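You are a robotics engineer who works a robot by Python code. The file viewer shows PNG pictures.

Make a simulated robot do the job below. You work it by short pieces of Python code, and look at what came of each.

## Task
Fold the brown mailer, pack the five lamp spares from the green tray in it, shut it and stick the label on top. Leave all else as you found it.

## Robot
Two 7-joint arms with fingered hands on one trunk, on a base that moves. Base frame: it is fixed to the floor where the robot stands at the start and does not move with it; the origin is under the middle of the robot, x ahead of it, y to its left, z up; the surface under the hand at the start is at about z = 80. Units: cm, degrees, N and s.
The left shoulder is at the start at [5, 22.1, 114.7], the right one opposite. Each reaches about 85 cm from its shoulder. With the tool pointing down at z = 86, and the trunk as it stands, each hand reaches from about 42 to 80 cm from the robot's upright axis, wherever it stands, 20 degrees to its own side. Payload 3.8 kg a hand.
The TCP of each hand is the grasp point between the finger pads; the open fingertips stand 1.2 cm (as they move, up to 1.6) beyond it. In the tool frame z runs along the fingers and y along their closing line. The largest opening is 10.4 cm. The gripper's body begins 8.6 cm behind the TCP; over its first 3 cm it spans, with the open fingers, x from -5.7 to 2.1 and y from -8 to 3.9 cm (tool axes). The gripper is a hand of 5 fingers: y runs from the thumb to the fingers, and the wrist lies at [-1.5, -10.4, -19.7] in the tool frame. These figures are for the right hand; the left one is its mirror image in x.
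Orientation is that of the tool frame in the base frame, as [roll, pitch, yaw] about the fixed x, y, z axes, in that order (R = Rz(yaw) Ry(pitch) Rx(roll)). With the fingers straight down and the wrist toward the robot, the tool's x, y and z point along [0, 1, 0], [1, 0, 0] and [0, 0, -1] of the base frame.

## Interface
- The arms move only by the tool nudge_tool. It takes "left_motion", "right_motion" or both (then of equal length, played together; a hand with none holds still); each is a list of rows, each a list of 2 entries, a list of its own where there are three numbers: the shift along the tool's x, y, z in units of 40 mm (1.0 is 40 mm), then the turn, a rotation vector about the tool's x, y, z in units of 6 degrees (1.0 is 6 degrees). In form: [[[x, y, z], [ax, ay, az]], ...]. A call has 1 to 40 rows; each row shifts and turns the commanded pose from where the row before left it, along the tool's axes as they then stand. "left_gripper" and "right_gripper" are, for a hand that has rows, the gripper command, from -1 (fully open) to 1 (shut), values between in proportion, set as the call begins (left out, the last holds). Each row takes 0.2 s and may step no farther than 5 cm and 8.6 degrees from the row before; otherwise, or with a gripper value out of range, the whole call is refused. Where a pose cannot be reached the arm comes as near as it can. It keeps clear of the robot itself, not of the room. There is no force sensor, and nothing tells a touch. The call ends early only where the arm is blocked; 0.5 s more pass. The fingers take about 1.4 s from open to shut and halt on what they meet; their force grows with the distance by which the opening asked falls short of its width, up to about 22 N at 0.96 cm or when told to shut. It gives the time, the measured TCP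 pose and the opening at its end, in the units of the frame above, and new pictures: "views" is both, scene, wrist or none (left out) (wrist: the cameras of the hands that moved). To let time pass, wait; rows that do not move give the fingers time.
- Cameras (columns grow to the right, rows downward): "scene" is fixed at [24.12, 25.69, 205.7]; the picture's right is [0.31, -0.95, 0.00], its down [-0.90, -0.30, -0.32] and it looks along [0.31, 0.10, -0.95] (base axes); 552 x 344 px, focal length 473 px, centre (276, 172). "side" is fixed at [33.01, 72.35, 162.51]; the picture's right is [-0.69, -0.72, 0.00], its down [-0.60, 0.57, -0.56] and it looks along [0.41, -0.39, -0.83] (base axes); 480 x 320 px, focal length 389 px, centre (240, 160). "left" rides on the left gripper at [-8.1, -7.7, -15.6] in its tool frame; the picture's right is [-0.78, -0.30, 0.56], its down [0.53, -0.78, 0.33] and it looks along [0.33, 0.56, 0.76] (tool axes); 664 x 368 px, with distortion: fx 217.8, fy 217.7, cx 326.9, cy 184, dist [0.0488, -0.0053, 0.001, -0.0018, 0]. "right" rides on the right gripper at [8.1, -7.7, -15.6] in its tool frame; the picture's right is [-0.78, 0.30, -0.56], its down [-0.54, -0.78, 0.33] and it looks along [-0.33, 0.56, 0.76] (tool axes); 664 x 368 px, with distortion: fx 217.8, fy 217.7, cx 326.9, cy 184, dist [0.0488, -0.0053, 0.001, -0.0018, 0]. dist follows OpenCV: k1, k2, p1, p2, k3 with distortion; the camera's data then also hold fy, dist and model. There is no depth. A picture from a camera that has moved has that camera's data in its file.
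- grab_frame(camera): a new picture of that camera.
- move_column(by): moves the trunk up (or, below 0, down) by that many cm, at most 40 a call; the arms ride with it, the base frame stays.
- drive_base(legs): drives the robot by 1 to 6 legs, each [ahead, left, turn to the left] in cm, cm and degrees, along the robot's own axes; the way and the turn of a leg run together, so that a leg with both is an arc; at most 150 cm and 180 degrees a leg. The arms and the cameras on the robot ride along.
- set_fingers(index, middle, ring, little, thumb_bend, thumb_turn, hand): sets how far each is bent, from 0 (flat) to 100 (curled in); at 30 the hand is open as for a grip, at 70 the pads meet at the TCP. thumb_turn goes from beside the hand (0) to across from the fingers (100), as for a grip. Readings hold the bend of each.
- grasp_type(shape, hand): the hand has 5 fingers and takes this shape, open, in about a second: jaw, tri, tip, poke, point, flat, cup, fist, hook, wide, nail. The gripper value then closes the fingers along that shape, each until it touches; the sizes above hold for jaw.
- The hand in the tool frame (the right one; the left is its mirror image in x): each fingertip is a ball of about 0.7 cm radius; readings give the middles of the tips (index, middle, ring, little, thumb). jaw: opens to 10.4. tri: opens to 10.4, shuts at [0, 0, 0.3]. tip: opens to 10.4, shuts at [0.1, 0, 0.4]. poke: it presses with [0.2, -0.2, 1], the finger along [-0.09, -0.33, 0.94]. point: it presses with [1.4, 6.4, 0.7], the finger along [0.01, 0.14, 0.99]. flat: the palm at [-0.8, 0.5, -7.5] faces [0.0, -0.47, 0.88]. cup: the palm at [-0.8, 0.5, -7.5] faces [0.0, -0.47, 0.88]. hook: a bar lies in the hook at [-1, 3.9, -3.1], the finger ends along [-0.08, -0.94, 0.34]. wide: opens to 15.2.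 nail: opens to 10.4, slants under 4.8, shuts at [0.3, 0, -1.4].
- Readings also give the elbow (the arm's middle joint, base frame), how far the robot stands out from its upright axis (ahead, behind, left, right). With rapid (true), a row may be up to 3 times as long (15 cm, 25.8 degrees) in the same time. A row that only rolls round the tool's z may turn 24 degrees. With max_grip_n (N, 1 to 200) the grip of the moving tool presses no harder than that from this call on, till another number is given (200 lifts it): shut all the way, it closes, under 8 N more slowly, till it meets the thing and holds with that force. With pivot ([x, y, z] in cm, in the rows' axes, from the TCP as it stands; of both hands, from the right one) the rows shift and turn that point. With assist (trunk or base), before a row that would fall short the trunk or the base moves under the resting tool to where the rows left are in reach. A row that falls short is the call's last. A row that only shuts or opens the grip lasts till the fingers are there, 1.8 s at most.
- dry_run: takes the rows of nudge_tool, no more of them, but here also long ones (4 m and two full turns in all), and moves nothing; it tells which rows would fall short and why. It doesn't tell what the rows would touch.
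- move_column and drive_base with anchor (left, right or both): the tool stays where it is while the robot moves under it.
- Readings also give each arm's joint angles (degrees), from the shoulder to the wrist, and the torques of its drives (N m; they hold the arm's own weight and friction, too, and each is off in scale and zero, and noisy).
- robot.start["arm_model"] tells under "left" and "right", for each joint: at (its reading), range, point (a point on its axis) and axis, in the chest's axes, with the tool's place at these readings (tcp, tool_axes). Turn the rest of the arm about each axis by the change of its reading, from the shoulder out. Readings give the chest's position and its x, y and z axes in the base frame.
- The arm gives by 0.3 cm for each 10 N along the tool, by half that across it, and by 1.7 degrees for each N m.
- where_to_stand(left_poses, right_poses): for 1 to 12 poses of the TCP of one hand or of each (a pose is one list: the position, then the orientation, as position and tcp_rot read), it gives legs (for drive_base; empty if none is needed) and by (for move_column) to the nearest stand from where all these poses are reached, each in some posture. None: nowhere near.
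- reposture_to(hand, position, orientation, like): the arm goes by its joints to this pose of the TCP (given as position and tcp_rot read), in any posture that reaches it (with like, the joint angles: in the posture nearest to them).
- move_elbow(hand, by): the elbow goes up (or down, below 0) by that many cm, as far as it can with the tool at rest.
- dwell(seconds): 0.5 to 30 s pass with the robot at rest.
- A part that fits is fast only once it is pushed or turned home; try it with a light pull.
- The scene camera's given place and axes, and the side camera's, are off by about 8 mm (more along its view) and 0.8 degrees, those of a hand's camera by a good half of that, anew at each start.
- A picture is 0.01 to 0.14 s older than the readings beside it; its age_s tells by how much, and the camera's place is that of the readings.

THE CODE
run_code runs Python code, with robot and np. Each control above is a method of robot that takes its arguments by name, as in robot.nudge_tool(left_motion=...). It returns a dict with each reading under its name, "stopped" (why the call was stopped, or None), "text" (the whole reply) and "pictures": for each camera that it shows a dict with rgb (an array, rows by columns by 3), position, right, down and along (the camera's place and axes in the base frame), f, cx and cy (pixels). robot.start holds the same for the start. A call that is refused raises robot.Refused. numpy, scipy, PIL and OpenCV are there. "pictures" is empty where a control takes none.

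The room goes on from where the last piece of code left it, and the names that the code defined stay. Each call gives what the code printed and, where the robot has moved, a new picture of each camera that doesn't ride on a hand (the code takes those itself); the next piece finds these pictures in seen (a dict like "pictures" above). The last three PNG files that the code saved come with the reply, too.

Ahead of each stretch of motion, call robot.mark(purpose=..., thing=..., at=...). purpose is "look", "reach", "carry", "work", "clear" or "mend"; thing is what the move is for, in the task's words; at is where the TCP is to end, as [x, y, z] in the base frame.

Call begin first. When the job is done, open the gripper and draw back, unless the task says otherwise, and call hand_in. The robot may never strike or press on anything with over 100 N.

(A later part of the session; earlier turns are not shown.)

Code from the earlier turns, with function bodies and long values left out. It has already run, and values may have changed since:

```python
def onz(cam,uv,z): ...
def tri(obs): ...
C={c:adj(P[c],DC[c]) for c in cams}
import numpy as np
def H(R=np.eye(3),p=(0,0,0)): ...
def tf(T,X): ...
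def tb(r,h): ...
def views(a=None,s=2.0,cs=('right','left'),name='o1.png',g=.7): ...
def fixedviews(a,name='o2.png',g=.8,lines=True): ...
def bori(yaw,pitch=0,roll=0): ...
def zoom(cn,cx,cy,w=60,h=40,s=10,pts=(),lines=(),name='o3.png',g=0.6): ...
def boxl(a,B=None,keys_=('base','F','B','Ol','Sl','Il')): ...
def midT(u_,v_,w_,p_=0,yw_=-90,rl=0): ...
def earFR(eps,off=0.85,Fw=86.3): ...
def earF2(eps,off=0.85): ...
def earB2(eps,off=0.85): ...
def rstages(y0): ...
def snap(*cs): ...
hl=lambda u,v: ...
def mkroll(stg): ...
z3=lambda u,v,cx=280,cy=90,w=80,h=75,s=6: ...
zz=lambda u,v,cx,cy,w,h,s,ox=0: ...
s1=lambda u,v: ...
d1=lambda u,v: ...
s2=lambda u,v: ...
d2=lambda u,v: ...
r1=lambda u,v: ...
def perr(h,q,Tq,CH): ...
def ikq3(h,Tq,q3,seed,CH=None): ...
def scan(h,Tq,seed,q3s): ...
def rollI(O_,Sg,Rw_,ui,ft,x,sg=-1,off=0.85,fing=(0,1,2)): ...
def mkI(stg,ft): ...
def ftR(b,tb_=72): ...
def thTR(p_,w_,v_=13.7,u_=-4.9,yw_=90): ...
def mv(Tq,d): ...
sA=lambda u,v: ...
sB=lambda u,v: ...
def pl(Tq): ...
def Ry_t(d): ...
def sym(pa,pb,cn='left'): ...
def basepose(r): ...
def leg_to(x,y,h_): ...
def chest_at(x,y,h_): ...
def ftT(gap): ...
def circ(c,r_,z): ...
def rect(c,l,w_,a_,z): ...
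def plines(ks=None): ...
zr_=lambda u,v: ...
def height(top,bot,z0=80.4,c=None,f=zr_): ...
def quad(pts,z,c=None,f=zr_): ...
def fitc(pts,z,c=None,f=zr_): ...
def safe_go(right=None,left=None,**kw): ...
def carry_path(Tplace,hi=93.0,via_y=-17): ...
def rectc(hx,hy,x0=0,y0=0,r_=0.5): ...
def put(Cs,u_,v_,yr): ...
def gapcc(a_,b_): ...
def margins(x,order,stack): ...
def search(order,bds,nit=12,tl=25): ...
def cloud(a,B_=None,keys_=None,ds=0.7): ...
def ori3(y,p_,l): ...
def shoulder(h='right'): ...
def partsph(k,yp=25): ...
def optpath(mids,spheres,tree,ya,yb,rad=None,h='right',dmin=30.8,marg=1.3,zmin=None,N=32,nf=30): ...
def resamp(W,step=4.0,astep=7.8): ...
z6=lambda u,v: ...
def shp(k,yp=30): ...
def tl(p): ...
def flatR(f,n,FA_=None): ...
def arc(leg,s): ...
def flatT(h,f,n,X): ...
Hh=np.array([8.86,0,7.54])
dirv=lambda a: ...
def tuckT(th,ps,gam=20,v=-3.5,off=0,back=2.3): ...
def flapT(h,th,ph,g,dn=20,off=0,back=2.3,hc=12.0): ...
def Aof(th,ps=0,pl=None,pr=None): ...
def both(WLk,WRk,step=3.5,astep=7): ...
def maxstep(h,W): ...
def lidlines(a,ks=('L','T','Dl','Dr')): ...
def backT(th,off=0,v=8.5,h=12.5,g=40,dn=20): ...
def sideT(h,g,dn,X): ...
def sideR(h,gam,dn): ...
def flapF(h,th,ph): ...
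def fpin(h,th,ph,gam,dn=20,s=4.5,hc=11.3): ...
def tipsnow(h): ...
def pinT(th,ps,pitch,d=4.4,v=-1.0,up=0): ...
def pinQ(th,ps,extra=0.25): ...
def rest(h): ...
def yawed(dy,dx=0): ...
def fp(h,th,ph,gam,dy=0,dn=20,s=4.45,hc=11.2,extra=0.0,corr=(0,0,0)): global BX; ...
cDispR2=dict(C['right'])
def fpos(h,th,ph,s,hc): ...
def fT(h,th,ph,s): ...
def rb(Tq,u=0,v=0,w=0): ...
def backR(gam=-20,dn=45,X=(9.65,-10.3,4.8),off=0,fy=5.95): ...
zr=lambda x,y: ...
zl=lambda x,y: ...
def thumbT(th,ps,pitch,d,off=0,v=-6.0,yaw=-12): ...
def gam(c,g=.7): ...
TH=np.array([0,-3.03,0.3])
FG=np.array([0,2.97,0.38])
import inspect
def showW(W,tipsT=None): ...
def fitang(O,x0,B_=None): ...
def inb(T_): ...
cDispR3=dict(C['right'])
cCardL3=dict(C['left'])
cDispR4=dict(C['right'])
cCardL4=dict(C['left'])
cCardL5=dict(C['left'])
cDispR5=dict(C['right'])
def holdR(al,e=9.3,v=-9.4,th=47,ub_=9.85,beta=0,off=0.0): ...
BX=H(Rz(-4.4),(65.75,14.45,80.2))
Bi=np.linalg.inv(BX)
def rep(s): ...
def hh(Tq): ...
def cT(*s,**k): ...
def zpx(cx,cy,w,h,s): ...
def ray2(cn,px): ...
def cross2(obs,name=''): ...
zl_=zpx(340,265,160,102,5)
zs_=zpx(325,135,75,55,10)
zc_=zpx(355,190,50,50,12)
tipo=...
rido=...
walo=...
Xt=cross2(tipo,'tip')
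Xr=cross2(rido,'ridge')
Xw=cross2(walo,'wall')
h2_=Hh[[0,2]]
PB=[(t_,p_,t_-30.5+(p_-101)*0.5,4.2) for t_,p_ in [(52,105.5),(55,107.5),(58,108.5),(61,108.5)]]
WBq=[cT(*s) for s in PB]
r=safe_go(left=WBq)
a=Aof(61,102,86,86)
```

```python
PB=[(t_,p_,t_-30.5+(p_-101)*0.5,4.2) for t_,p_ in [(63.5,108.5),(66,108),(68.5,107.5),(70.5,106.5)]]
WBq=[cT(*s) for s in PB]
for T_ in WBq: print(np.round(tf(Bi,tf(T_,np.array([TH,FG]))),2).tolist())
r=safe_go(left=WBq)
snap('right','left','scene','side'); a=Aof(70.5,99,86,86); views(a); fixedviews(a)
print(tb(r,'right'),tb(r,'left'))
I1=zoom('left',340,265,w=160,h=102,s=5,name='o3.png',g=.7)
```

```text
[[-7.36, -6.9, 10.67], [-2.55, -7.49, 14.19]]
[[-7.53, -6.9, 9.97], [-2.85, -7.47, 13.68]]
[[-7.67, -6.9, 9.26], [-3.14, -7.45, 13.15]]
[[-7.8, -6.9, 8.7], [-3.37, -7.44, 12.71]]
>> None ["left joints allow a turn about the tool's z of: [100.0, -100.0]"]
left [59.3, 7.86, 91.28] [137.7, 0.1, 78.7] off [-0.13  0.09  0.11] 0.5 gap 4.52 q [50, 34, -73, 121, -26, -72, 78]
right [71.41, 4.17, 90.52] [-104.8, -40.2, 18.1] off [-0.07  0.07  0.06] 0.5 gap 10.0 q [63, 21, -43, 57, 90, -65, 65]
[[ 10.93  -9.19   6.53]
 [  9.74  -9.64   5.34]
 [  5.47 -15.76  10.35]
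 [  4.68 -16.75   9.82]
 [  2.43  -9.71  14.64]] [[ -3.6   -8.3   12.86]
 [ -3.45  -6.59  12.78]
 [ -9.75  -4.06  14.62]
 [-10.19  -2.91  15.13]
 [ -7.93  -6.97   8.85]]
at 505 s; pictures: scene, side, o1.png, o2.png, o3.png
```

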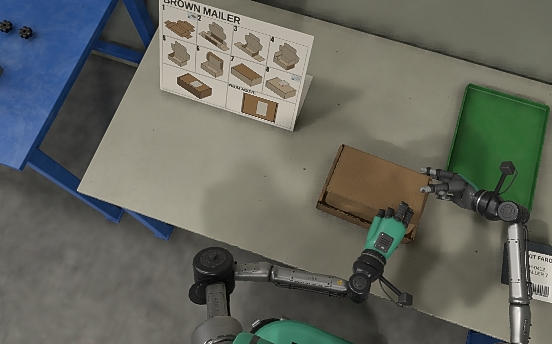

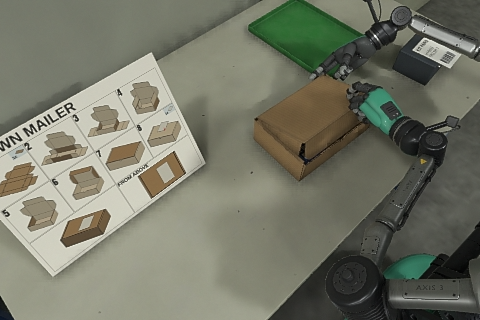

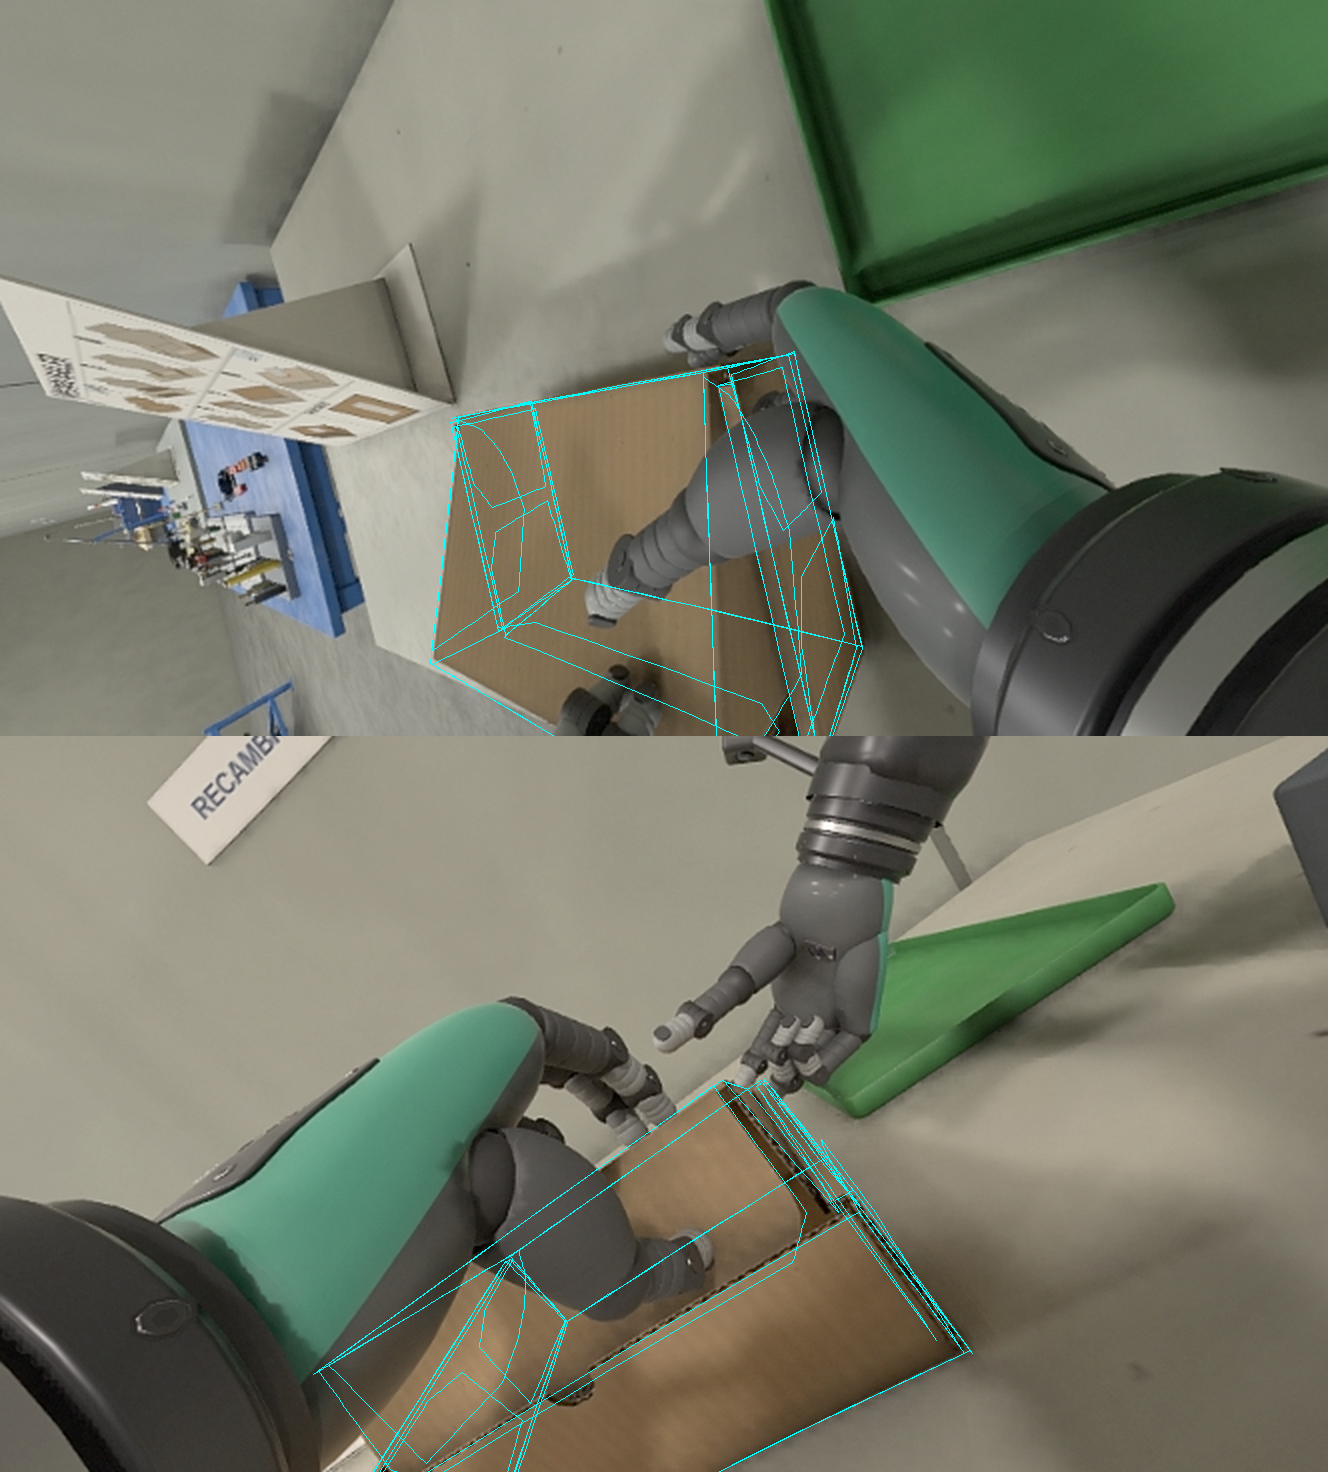

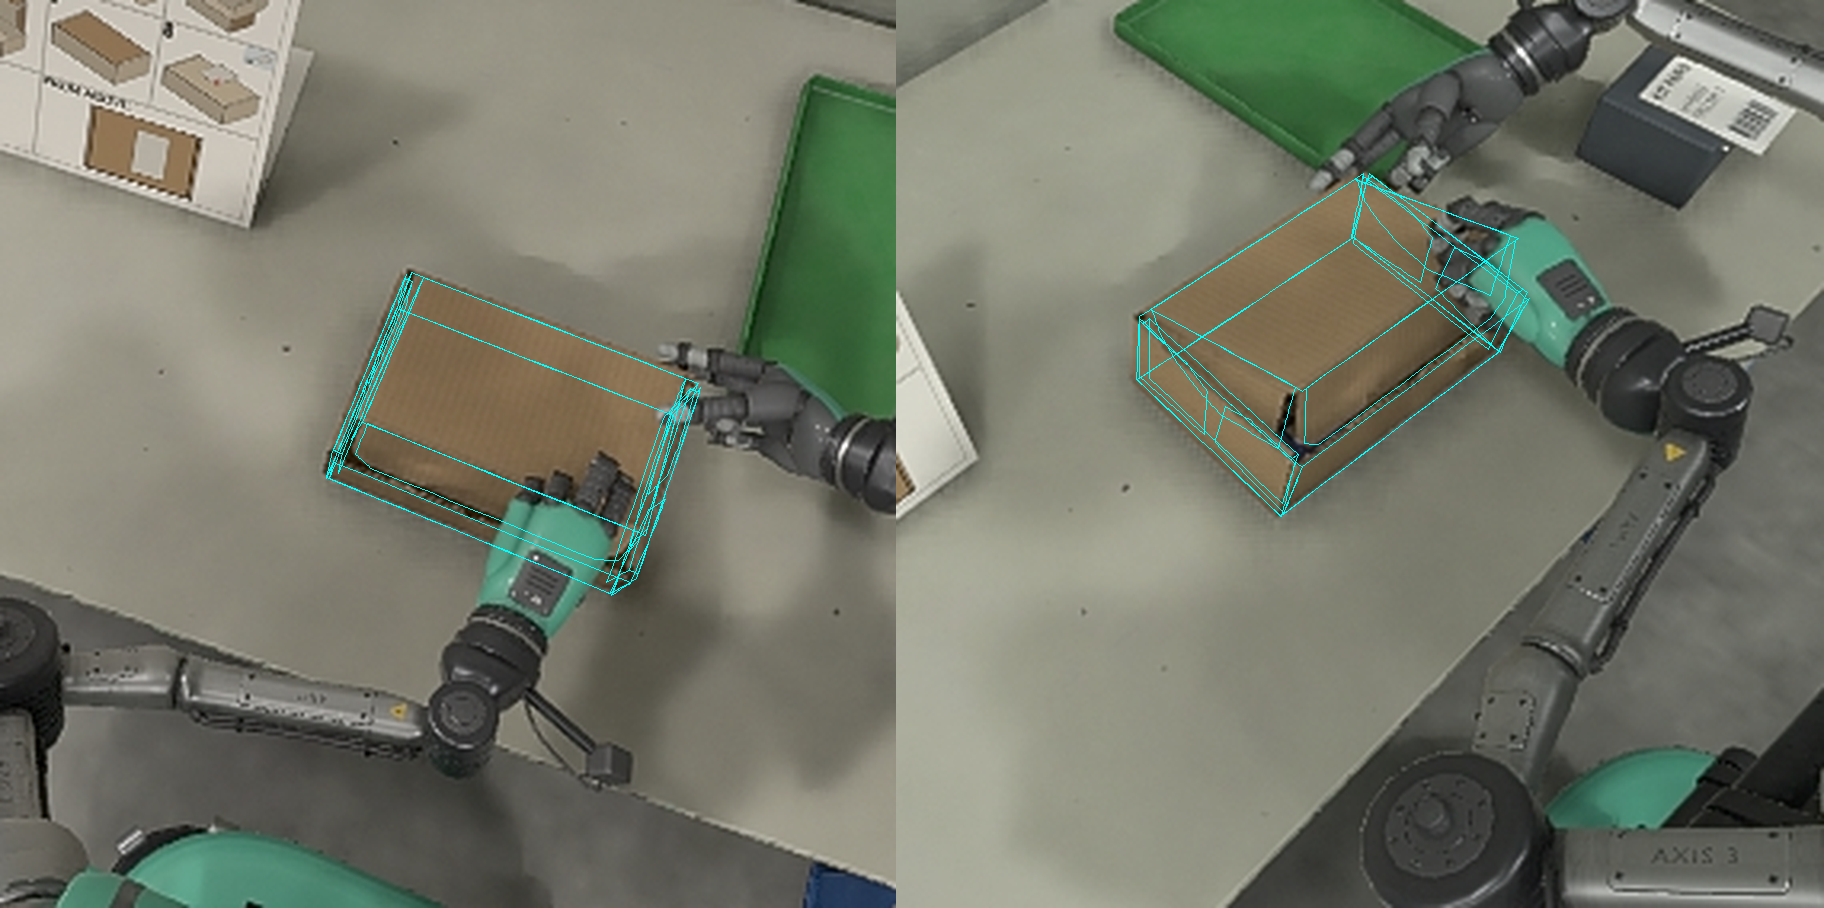

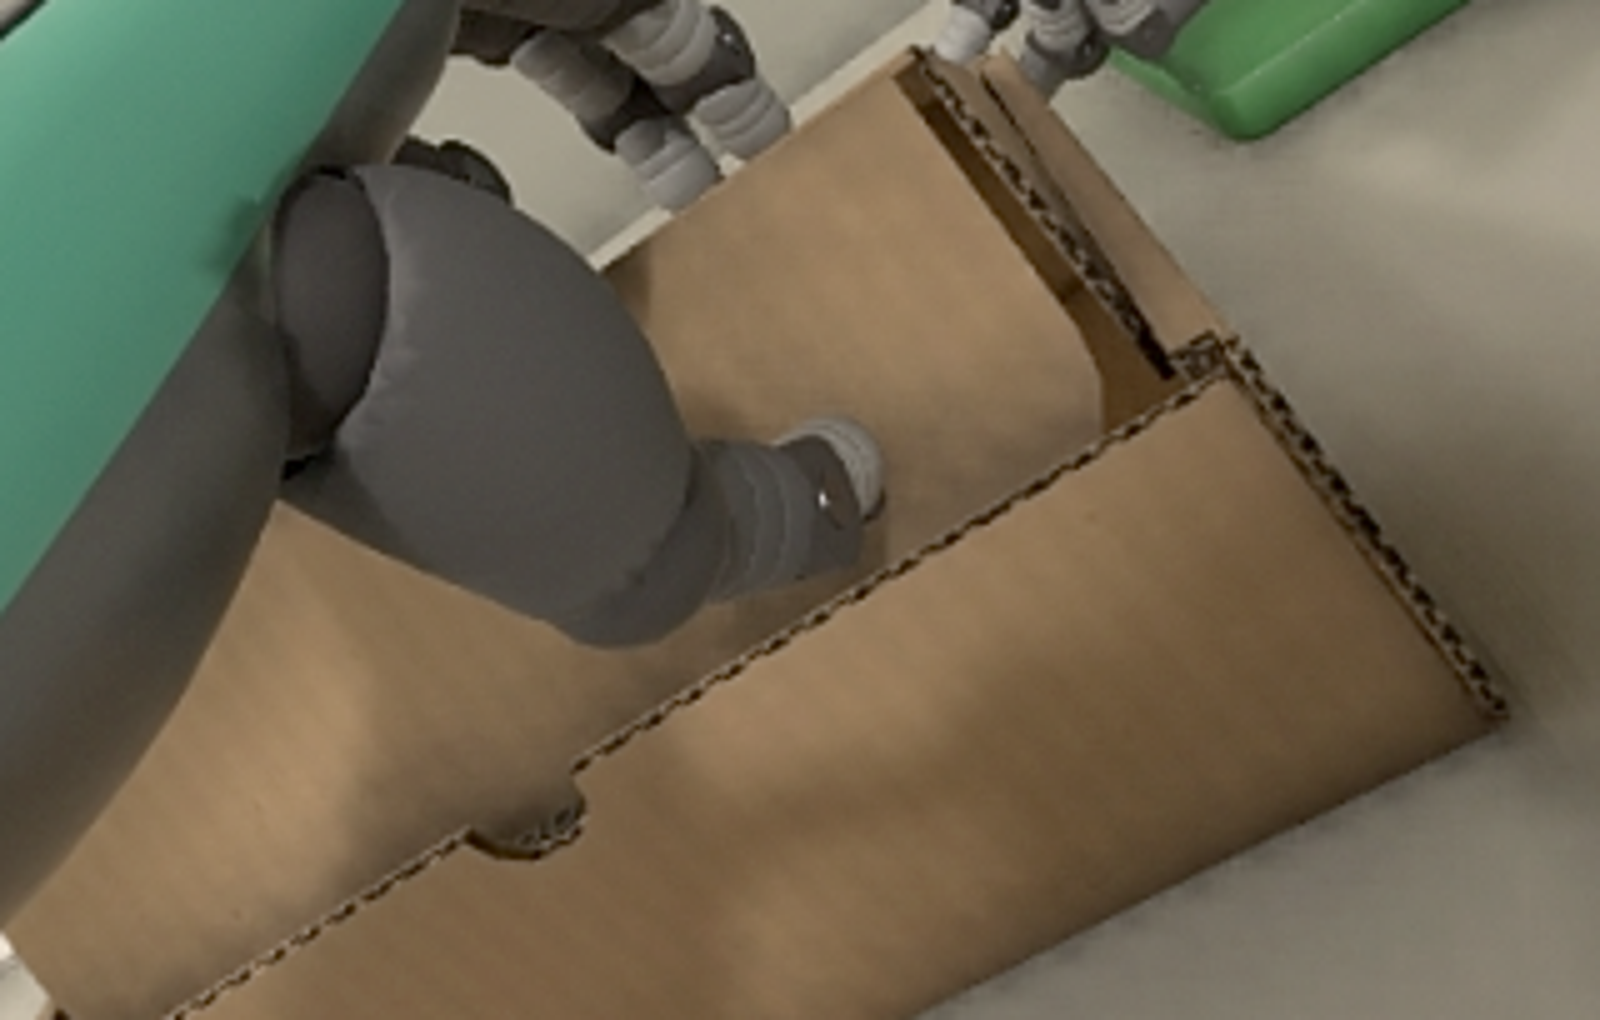

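```python
def fingT(th,pitch,e=13.3,o=0.8,v=-7.44,yaw=-7):
    R_=bori(yaw,pitch); return H(R_,tf(BX,Hh+e*dirv(th)+o*dirv(th-90)+[0,v,0])-R_@FG)
PC=[(72.3,37,0.78),(74.5,30.5,0.72),(77.5,23.5,0.66),(81,16.5,0.6),(84.5,11,0.55),(87.5,8,0.5),(90,7,0.47),(91,7,0.45)]
WC=[fingT(t_,p_,o=o_) for t_,p_,o_ in PC]
for T_ in WC: print(np.round(tf(Bi,tf(T_,np.array([TH,FG]))),2).tolist())
print(maxstep('left',WC))
r=safe_go(left=WC)
snap('right','left','scene','side'); a=Aof(90,90,88,88); views(a); fixedviews(a)
print(tb(r,'right'),tb(r,'left'))
I1=zoom('left',340,265,w=160,h=102,s=5,name='o3.png',g=.7)
```

```text
[[-8.38, -6.85, 8.78], [-3.57, -7.44, 12.33]]
[[-8.94, -6.81, 8.81], [-3.76, -7.44, 11.79]]
[[-9.47, -6.77, 8.74], [-3.98, -7.44, 11.06]]
[[-9.91, -6.74, 8.59], [-4.18, -7.44, 10.21]]
[[-10.19, -6.72, 8.3], [-4.33, -7.44, 9.36]]
[[-10.31, -6.71, 7.86], [-4.41, -7.44, 8.62]]
[[-10.36, -6.71, 7.36], [-4.44, -7.44, 8.01]]
[[-10.37, -6.71, 7.11], [-4.45, -7.44, 7.76]]
(np.float64(0.6), np.float64(7.0))
>> None ["left joints allow a turn about the tool's z of: [220.0, -110.0]"]
left [57.66, 7.85, 88.25] [172.8, 0.0, 78.8] off [-0.15 -0.11  0.28] 0.3 gap 4.44 q [58, 27, -64, 113, 19, -86, 60]
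right [71.34, 4.19, 90.52] [-104.7, -39.9, 18.1] off [-0.14  0.09  0.06] 0.3 gap 10.0 q [63, 21, -43, 57, 90, -65, 65]
[[ 10.83  -9.17   6.51]
 [  9.68  -9.64   5.4 ]
 [  5.4  -15.75  10.36]
 [  4.62 -16.73   9.84]
 [  2.38  -9.69  14.67]] [[ -4.77  -8.44   8.03]
 [ -4.55  -6.66   8.02]
 [ -8.62  -4.54  13.34]
 [ -8.66  -3.43  14.09]
 [-10.46  -6.87   7.37]]
at 508 s; pictures: scene, side, o1.png, o2.png, o3.png
```

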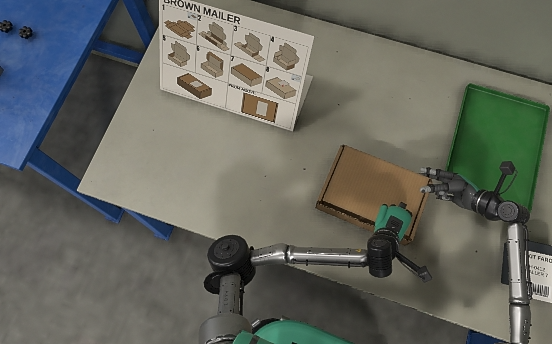

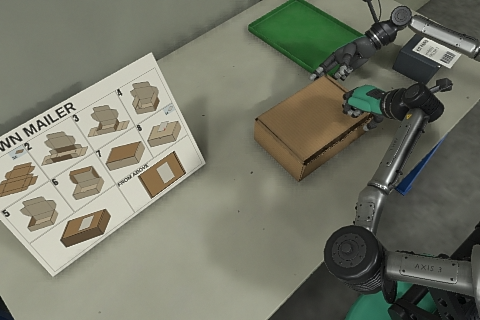

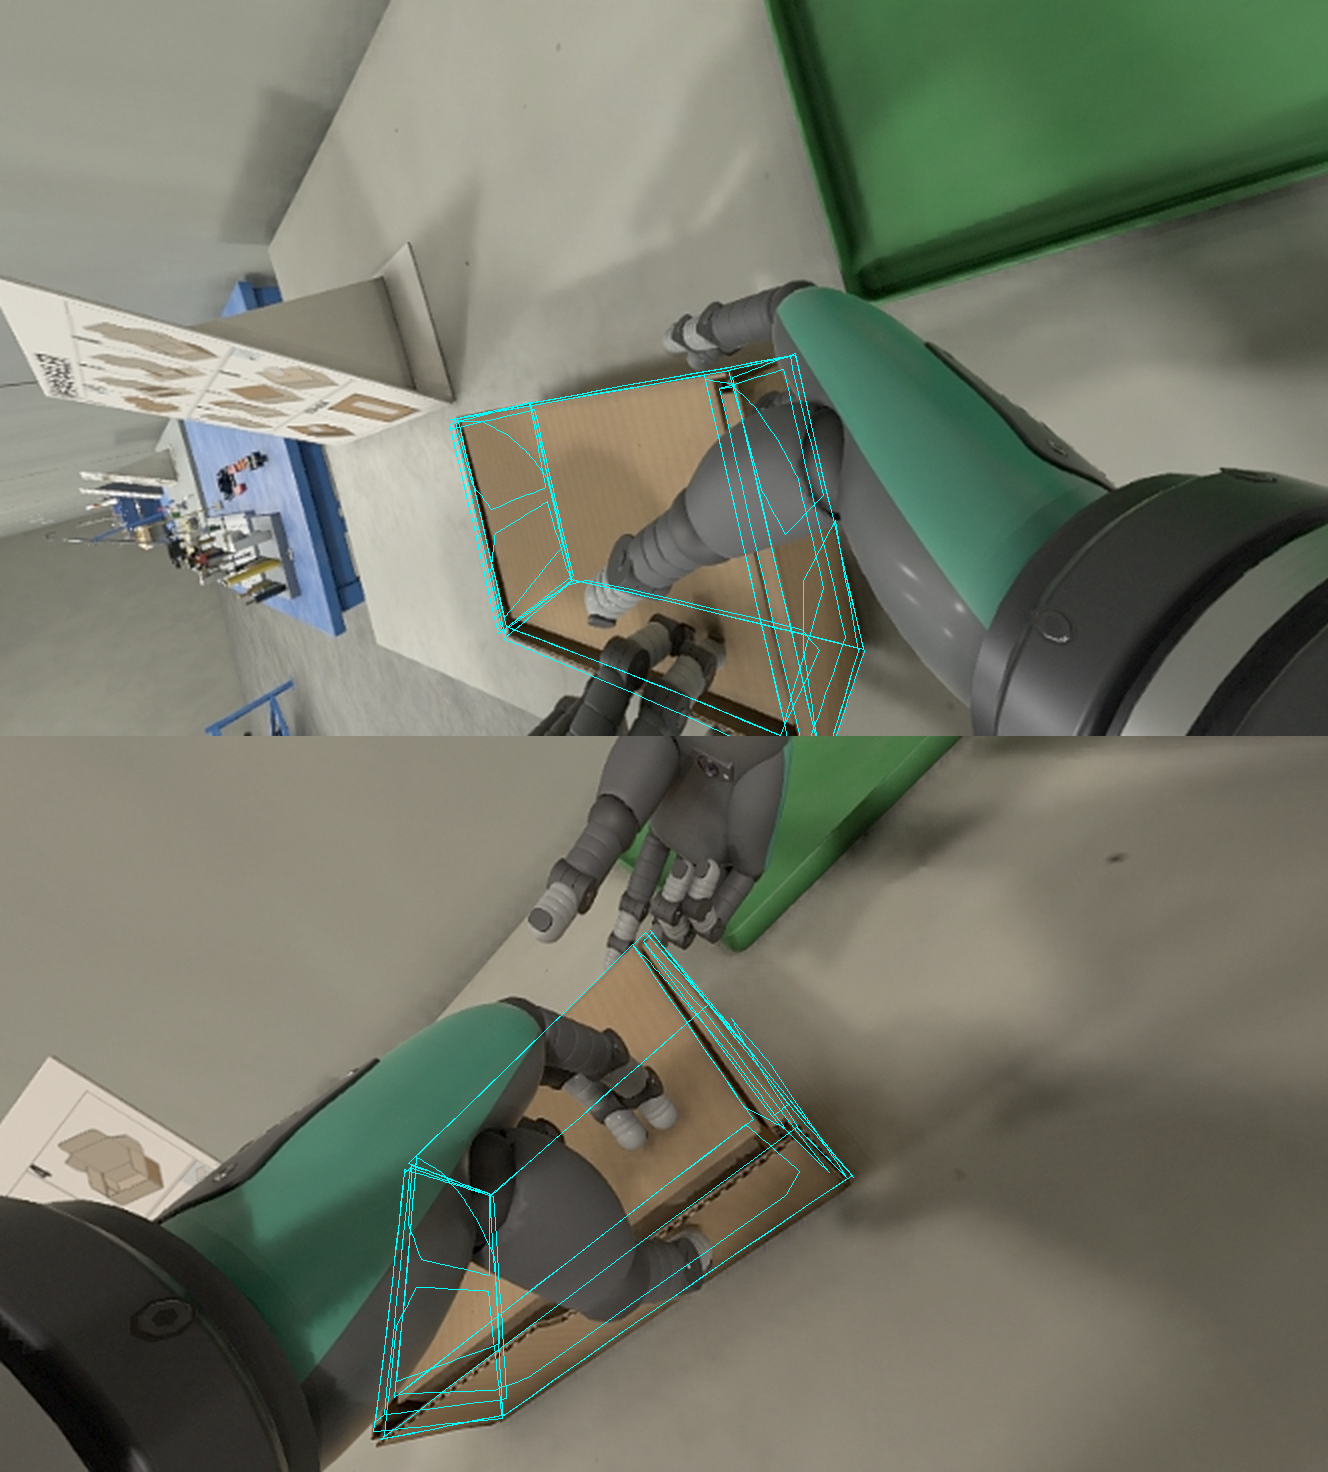

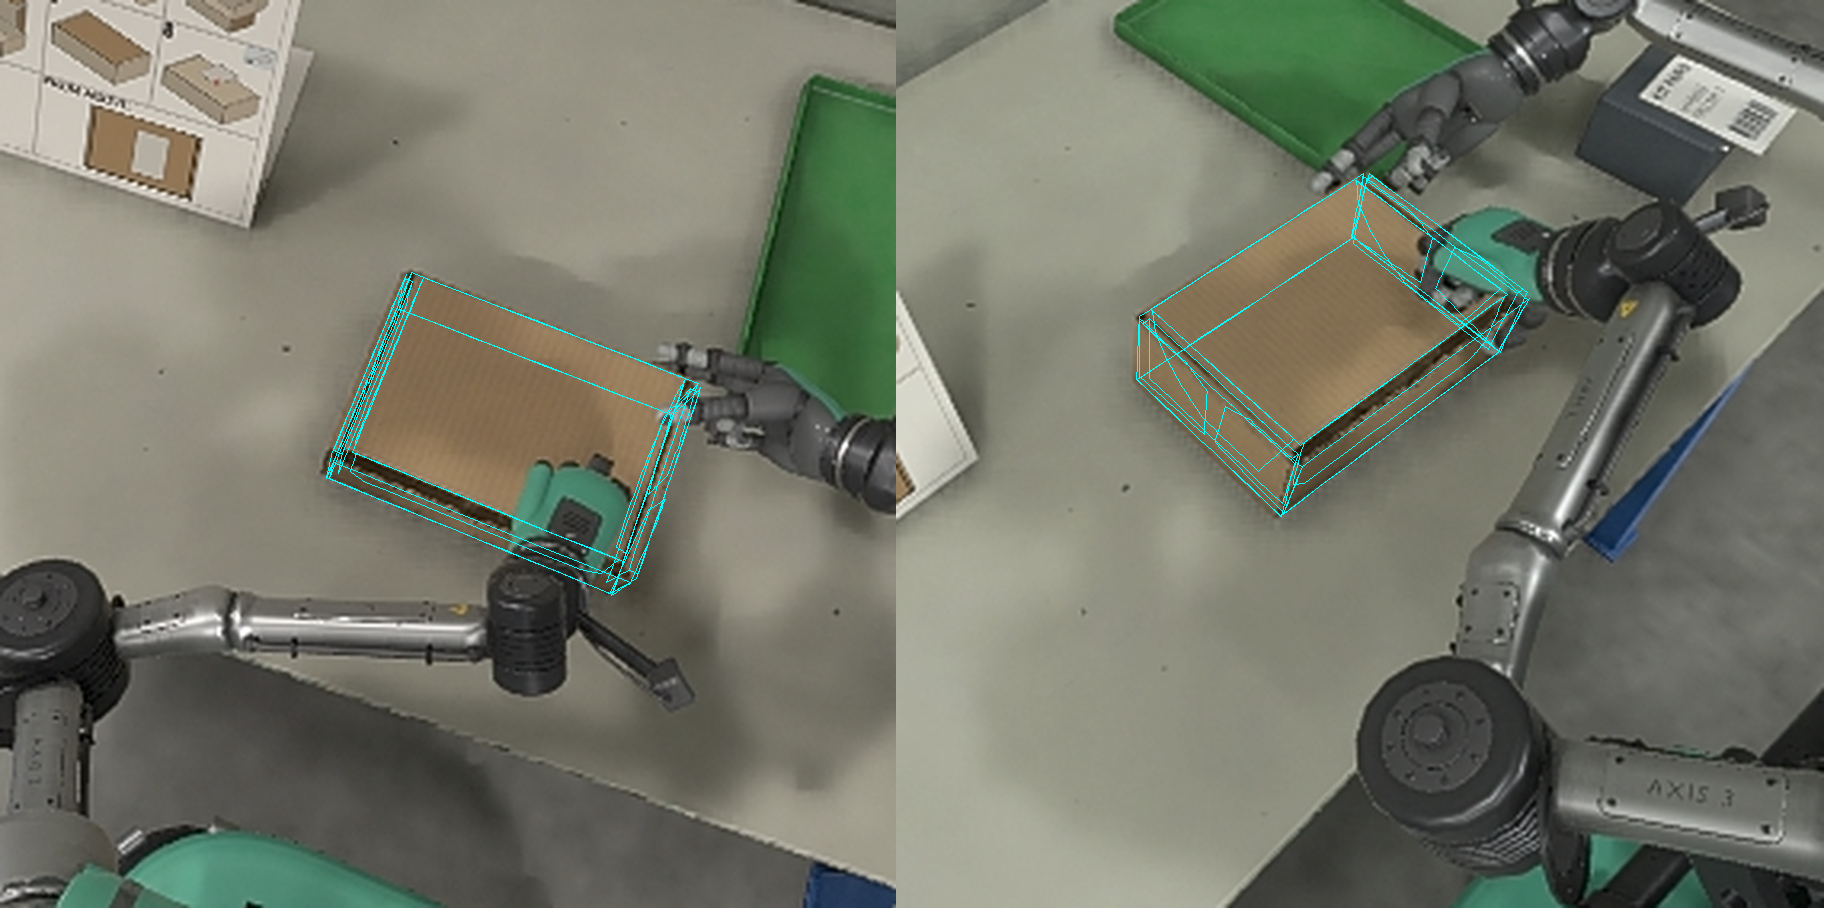

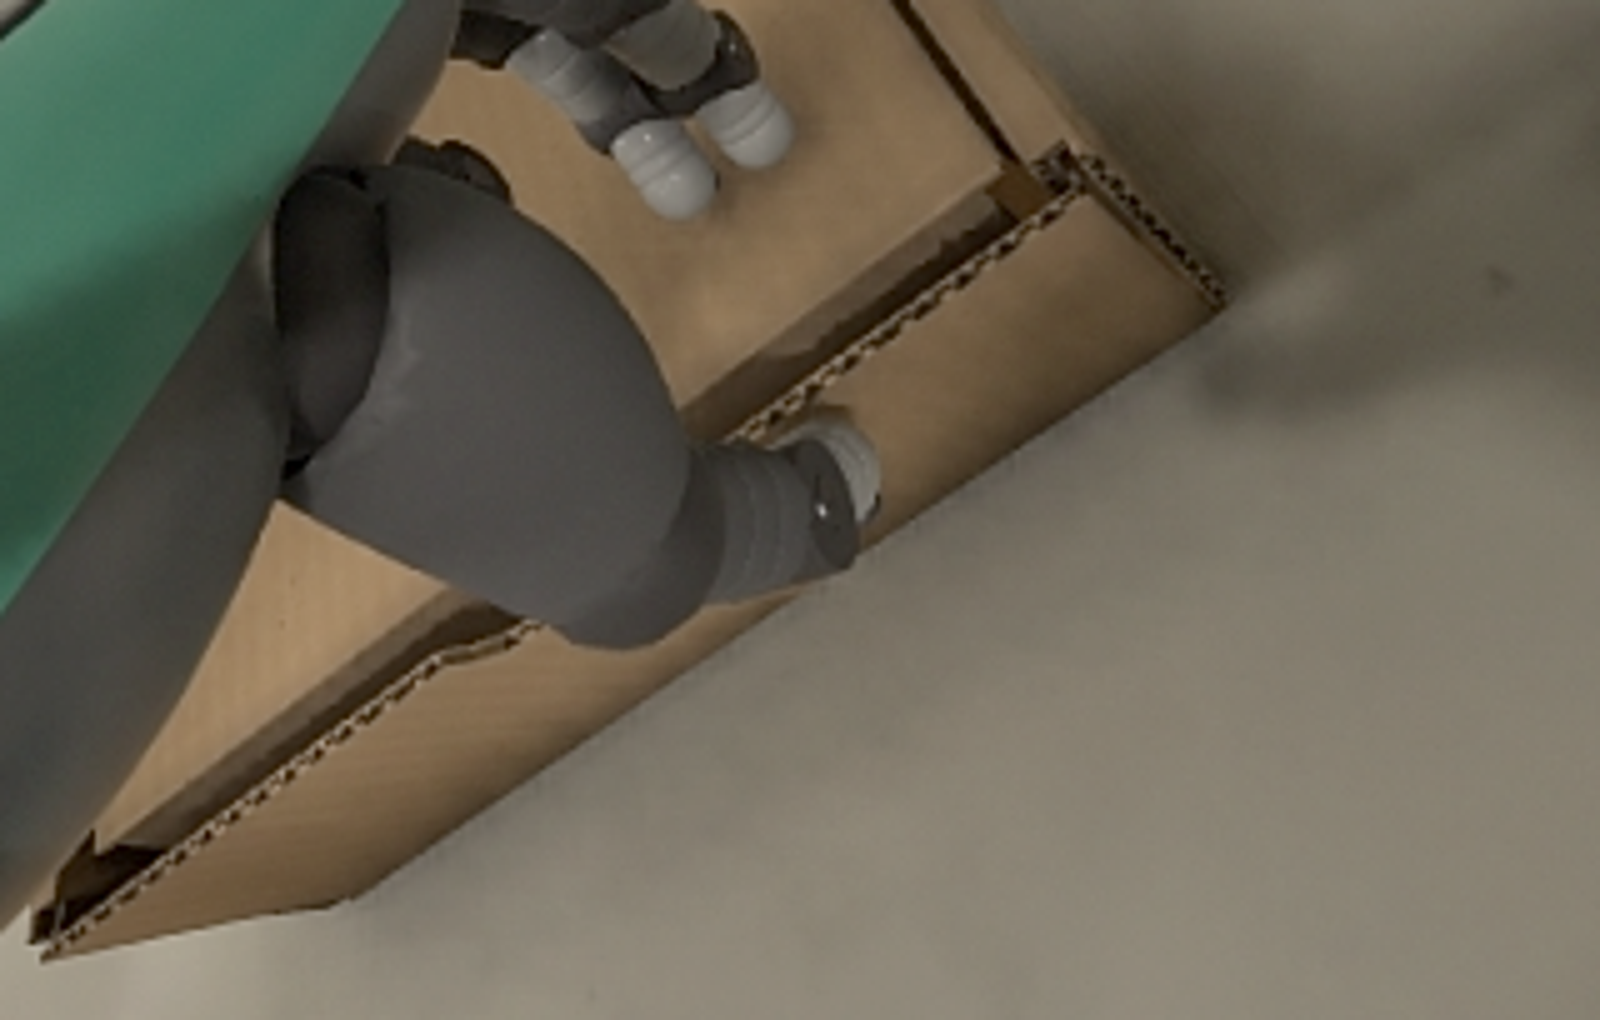

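```python
C['k5']=cCardL5; C['k4']=cCardL4; C['k3']=cCardL3; C['d3']=cDispR3; C['d4']=cDispR4; C['d5']=cDispR5; C['d2']=cDispR2
I1=zoom('k5',305,85,w=85,h=65,s=10,name='o1.png',g=.9)
I2=zoom('d4',565,105,w=99,h=70,s=9,name='o2.png',g=.6)
I3=zoom('d3',510,128,w=90,h=60,s=9,name='o3.png',g=.6)
```

```text
at 508 s; pictures: o1.png, o2.png, o3.png
```

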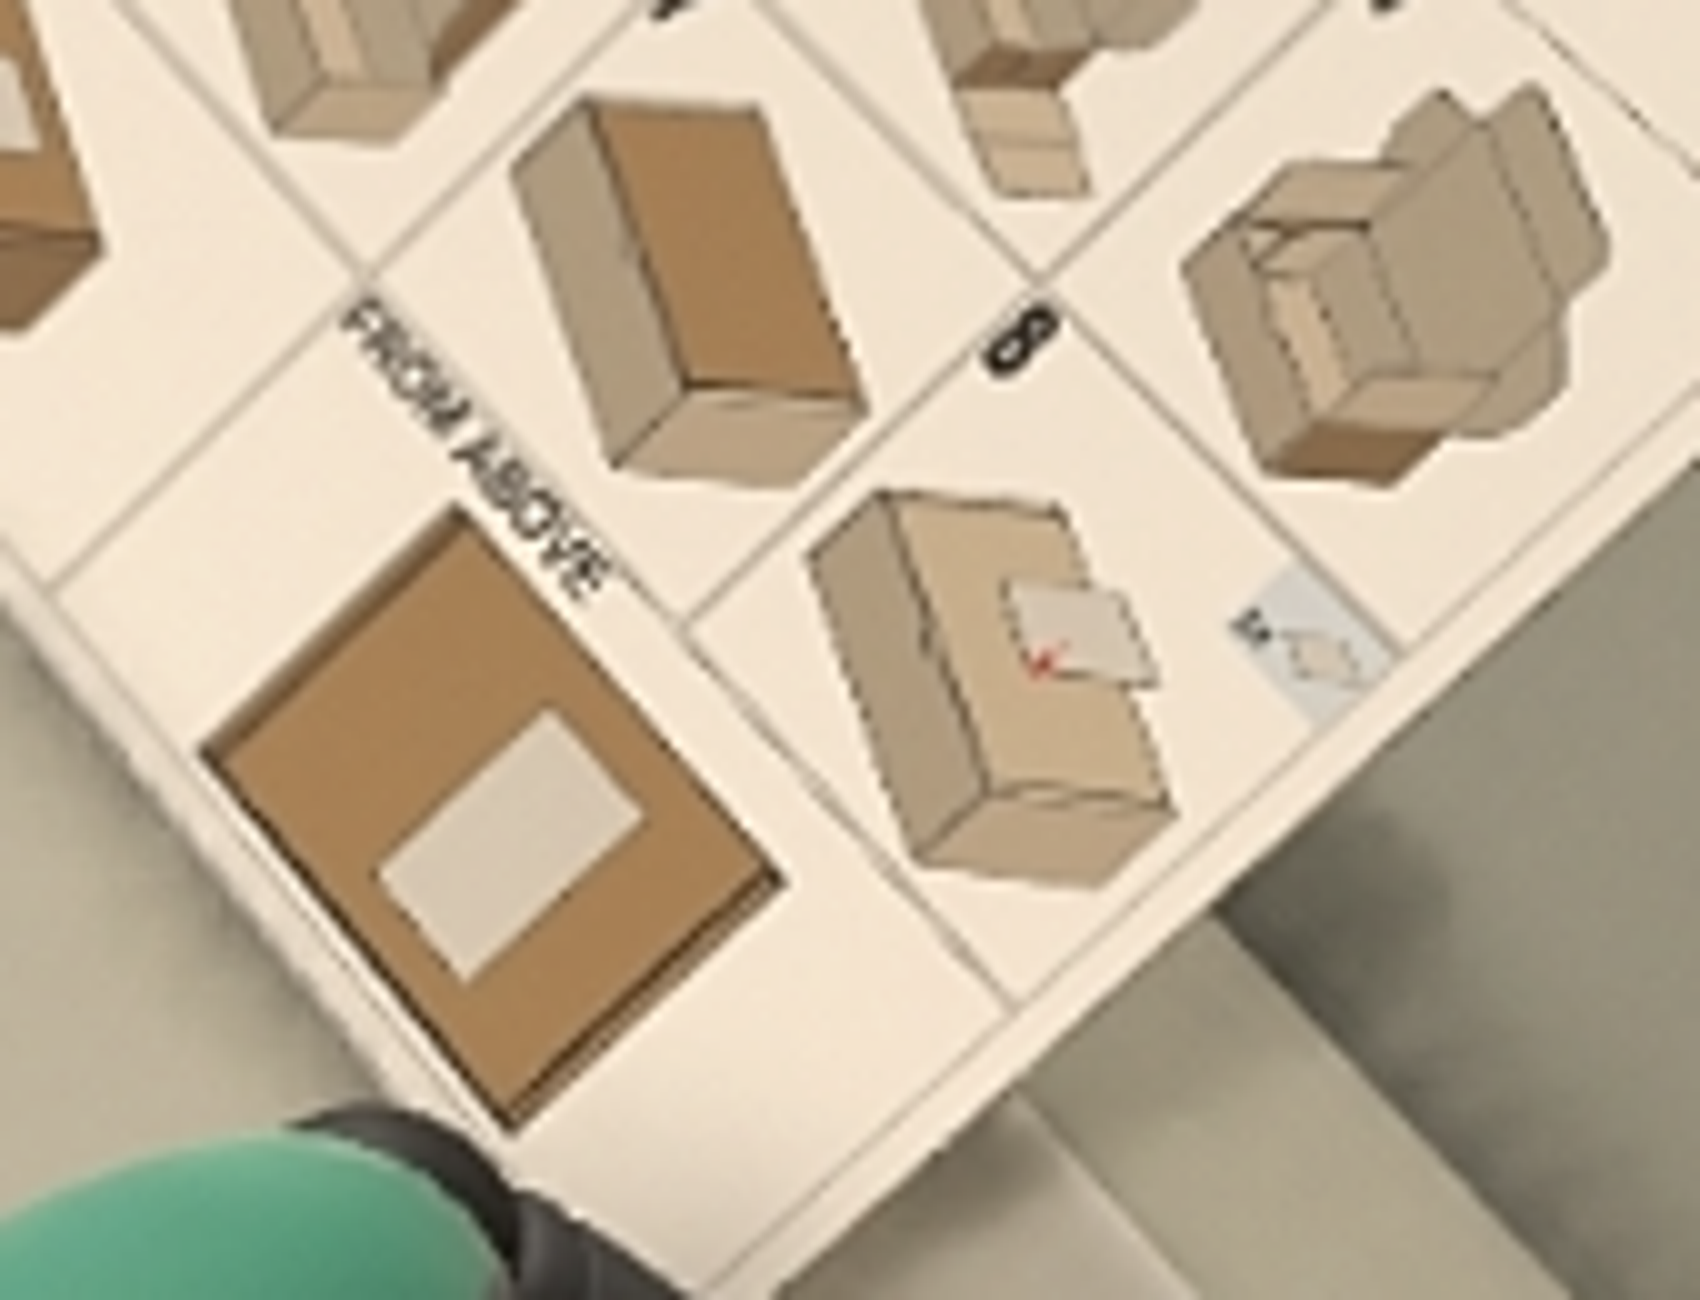

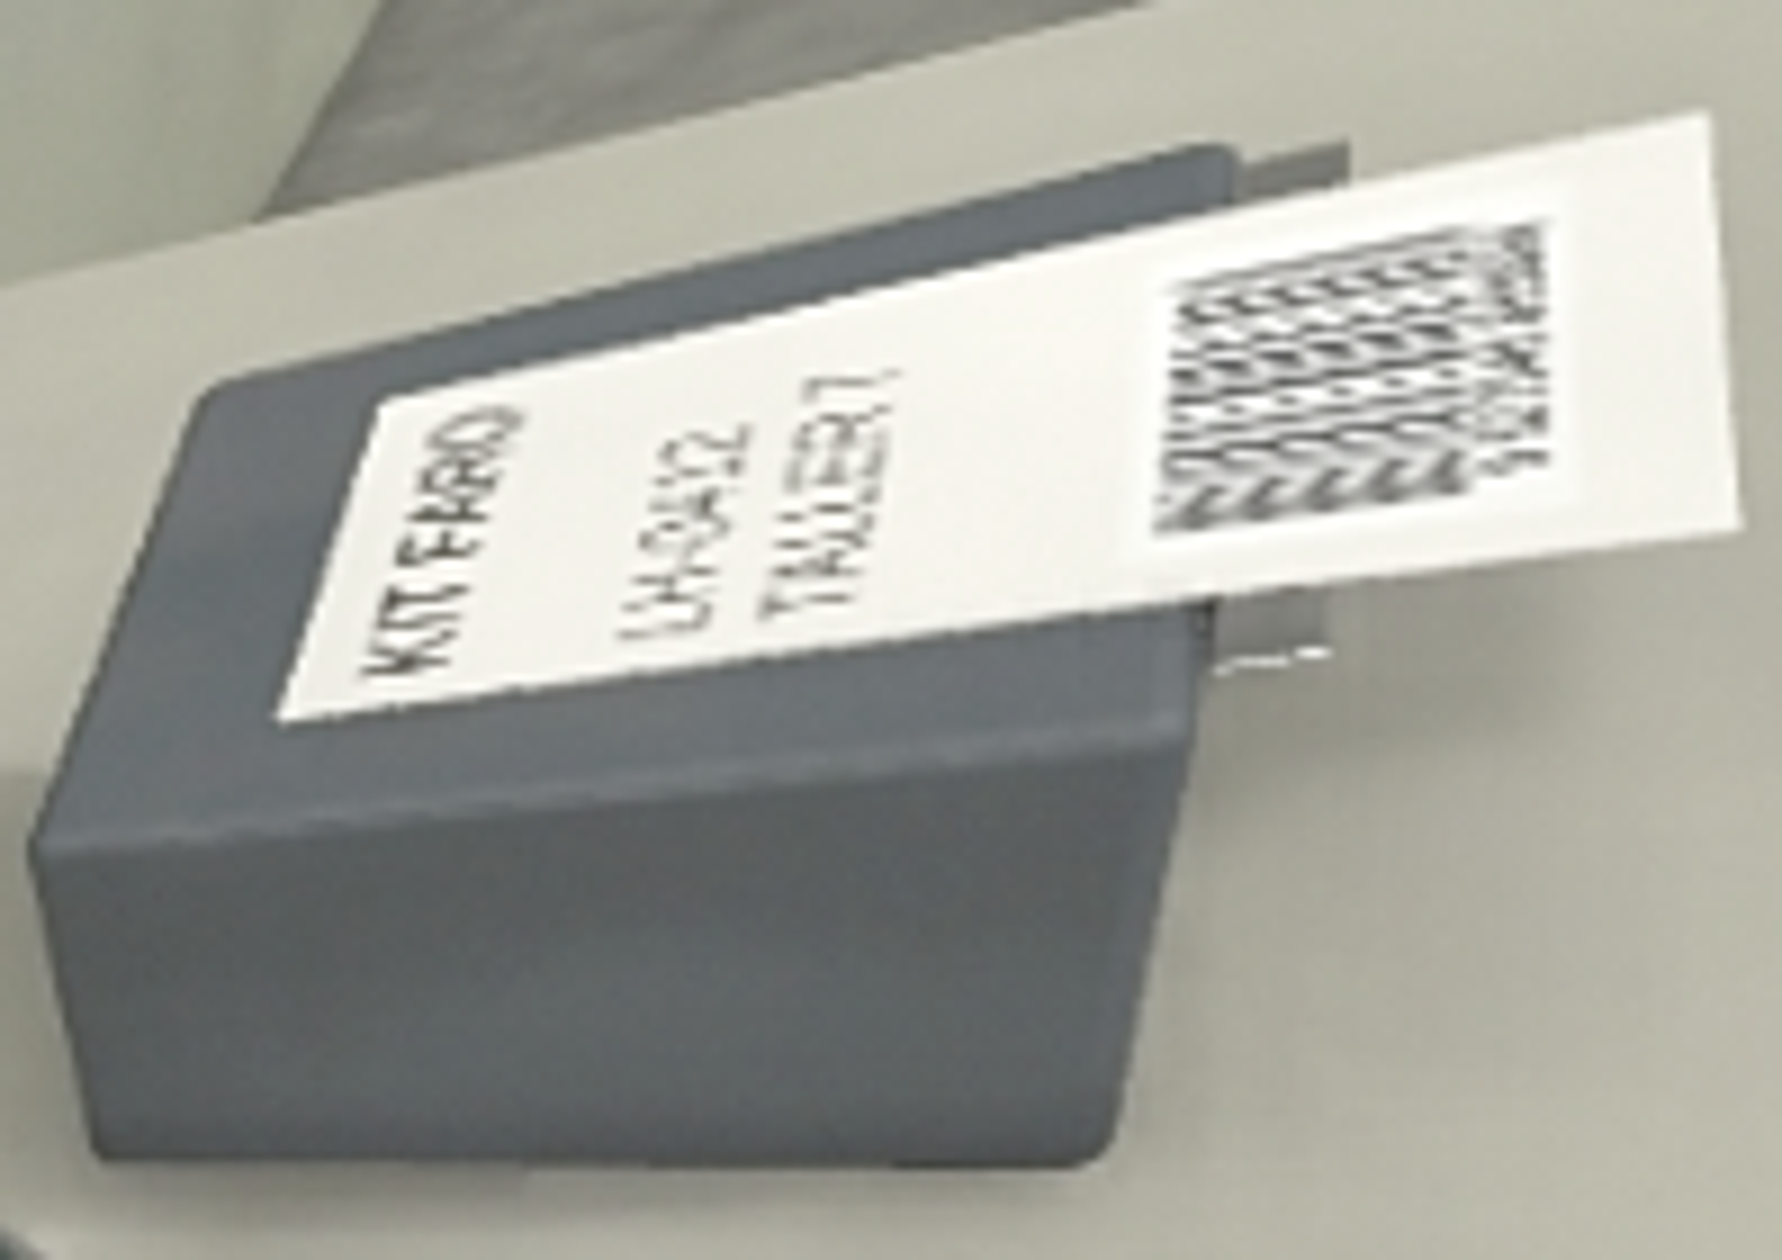

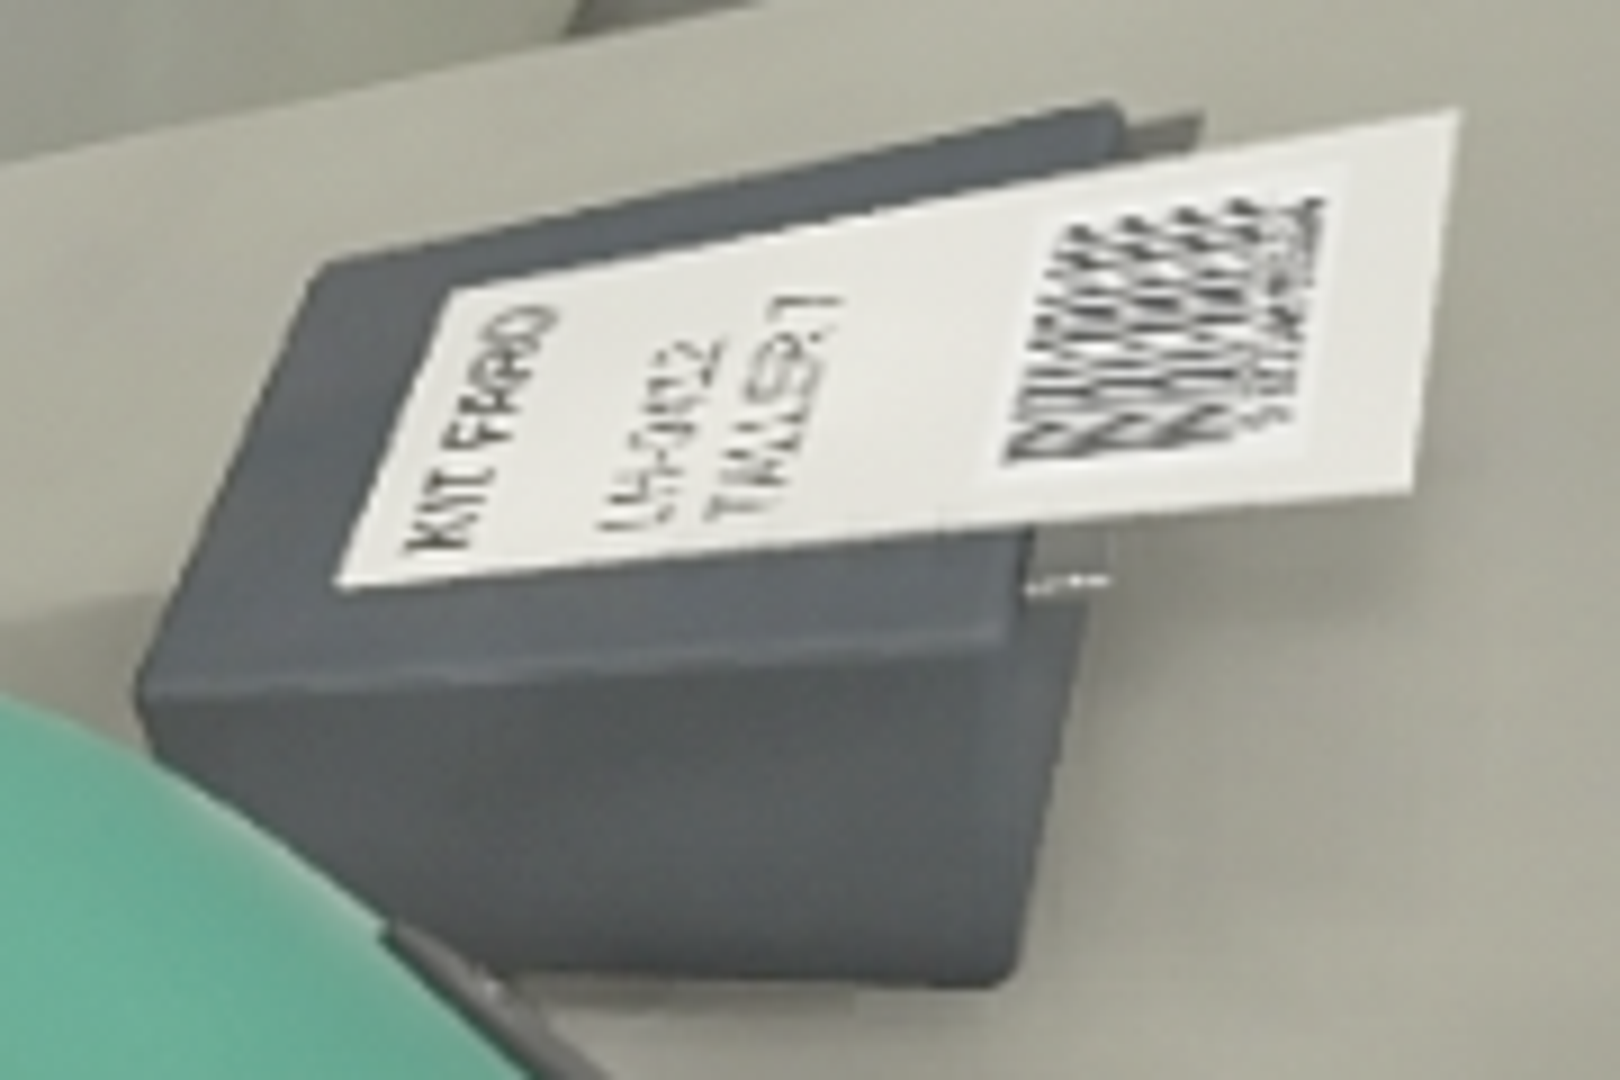

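```python
import cv2
src=np.float32([(455,505),(790,880),(513,1135),(198,750)]); dst=np.float32([(8.6,12.65),(8.6,-12.65),(-8.6,-12.65),(-8.6,12.65)])
Hm=cv2.getPerspectiveTransform(src,dst); Lc=cv2.perspectiveTransform(np.float32([[(553,708),(645,817),(466,987),(373,877)]]),Hm)[0]
print(np.round(Lc,2),Lc.mean(0))
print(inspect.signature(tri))
z4=zpx(565,105,99,70,9); z3=zpx(510,128,90,60,9)
I1=zoom('d5',510,55,w=90,h=55,s=9,name='o1.png',g=.6)
I2=zoom('d2',500,130,w=160,h=120,s=5,name='o2.png',g=.6)
I3=zoom('side',435,55,w=45,h=40,s=16,name='o3.png',g=.7)
```

```text
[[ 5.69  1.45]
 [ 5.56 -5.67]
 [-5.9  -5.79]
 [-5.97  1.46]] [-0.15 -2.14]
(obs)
at 508 s; pictures: o1.png, o2.png, o3.png
```

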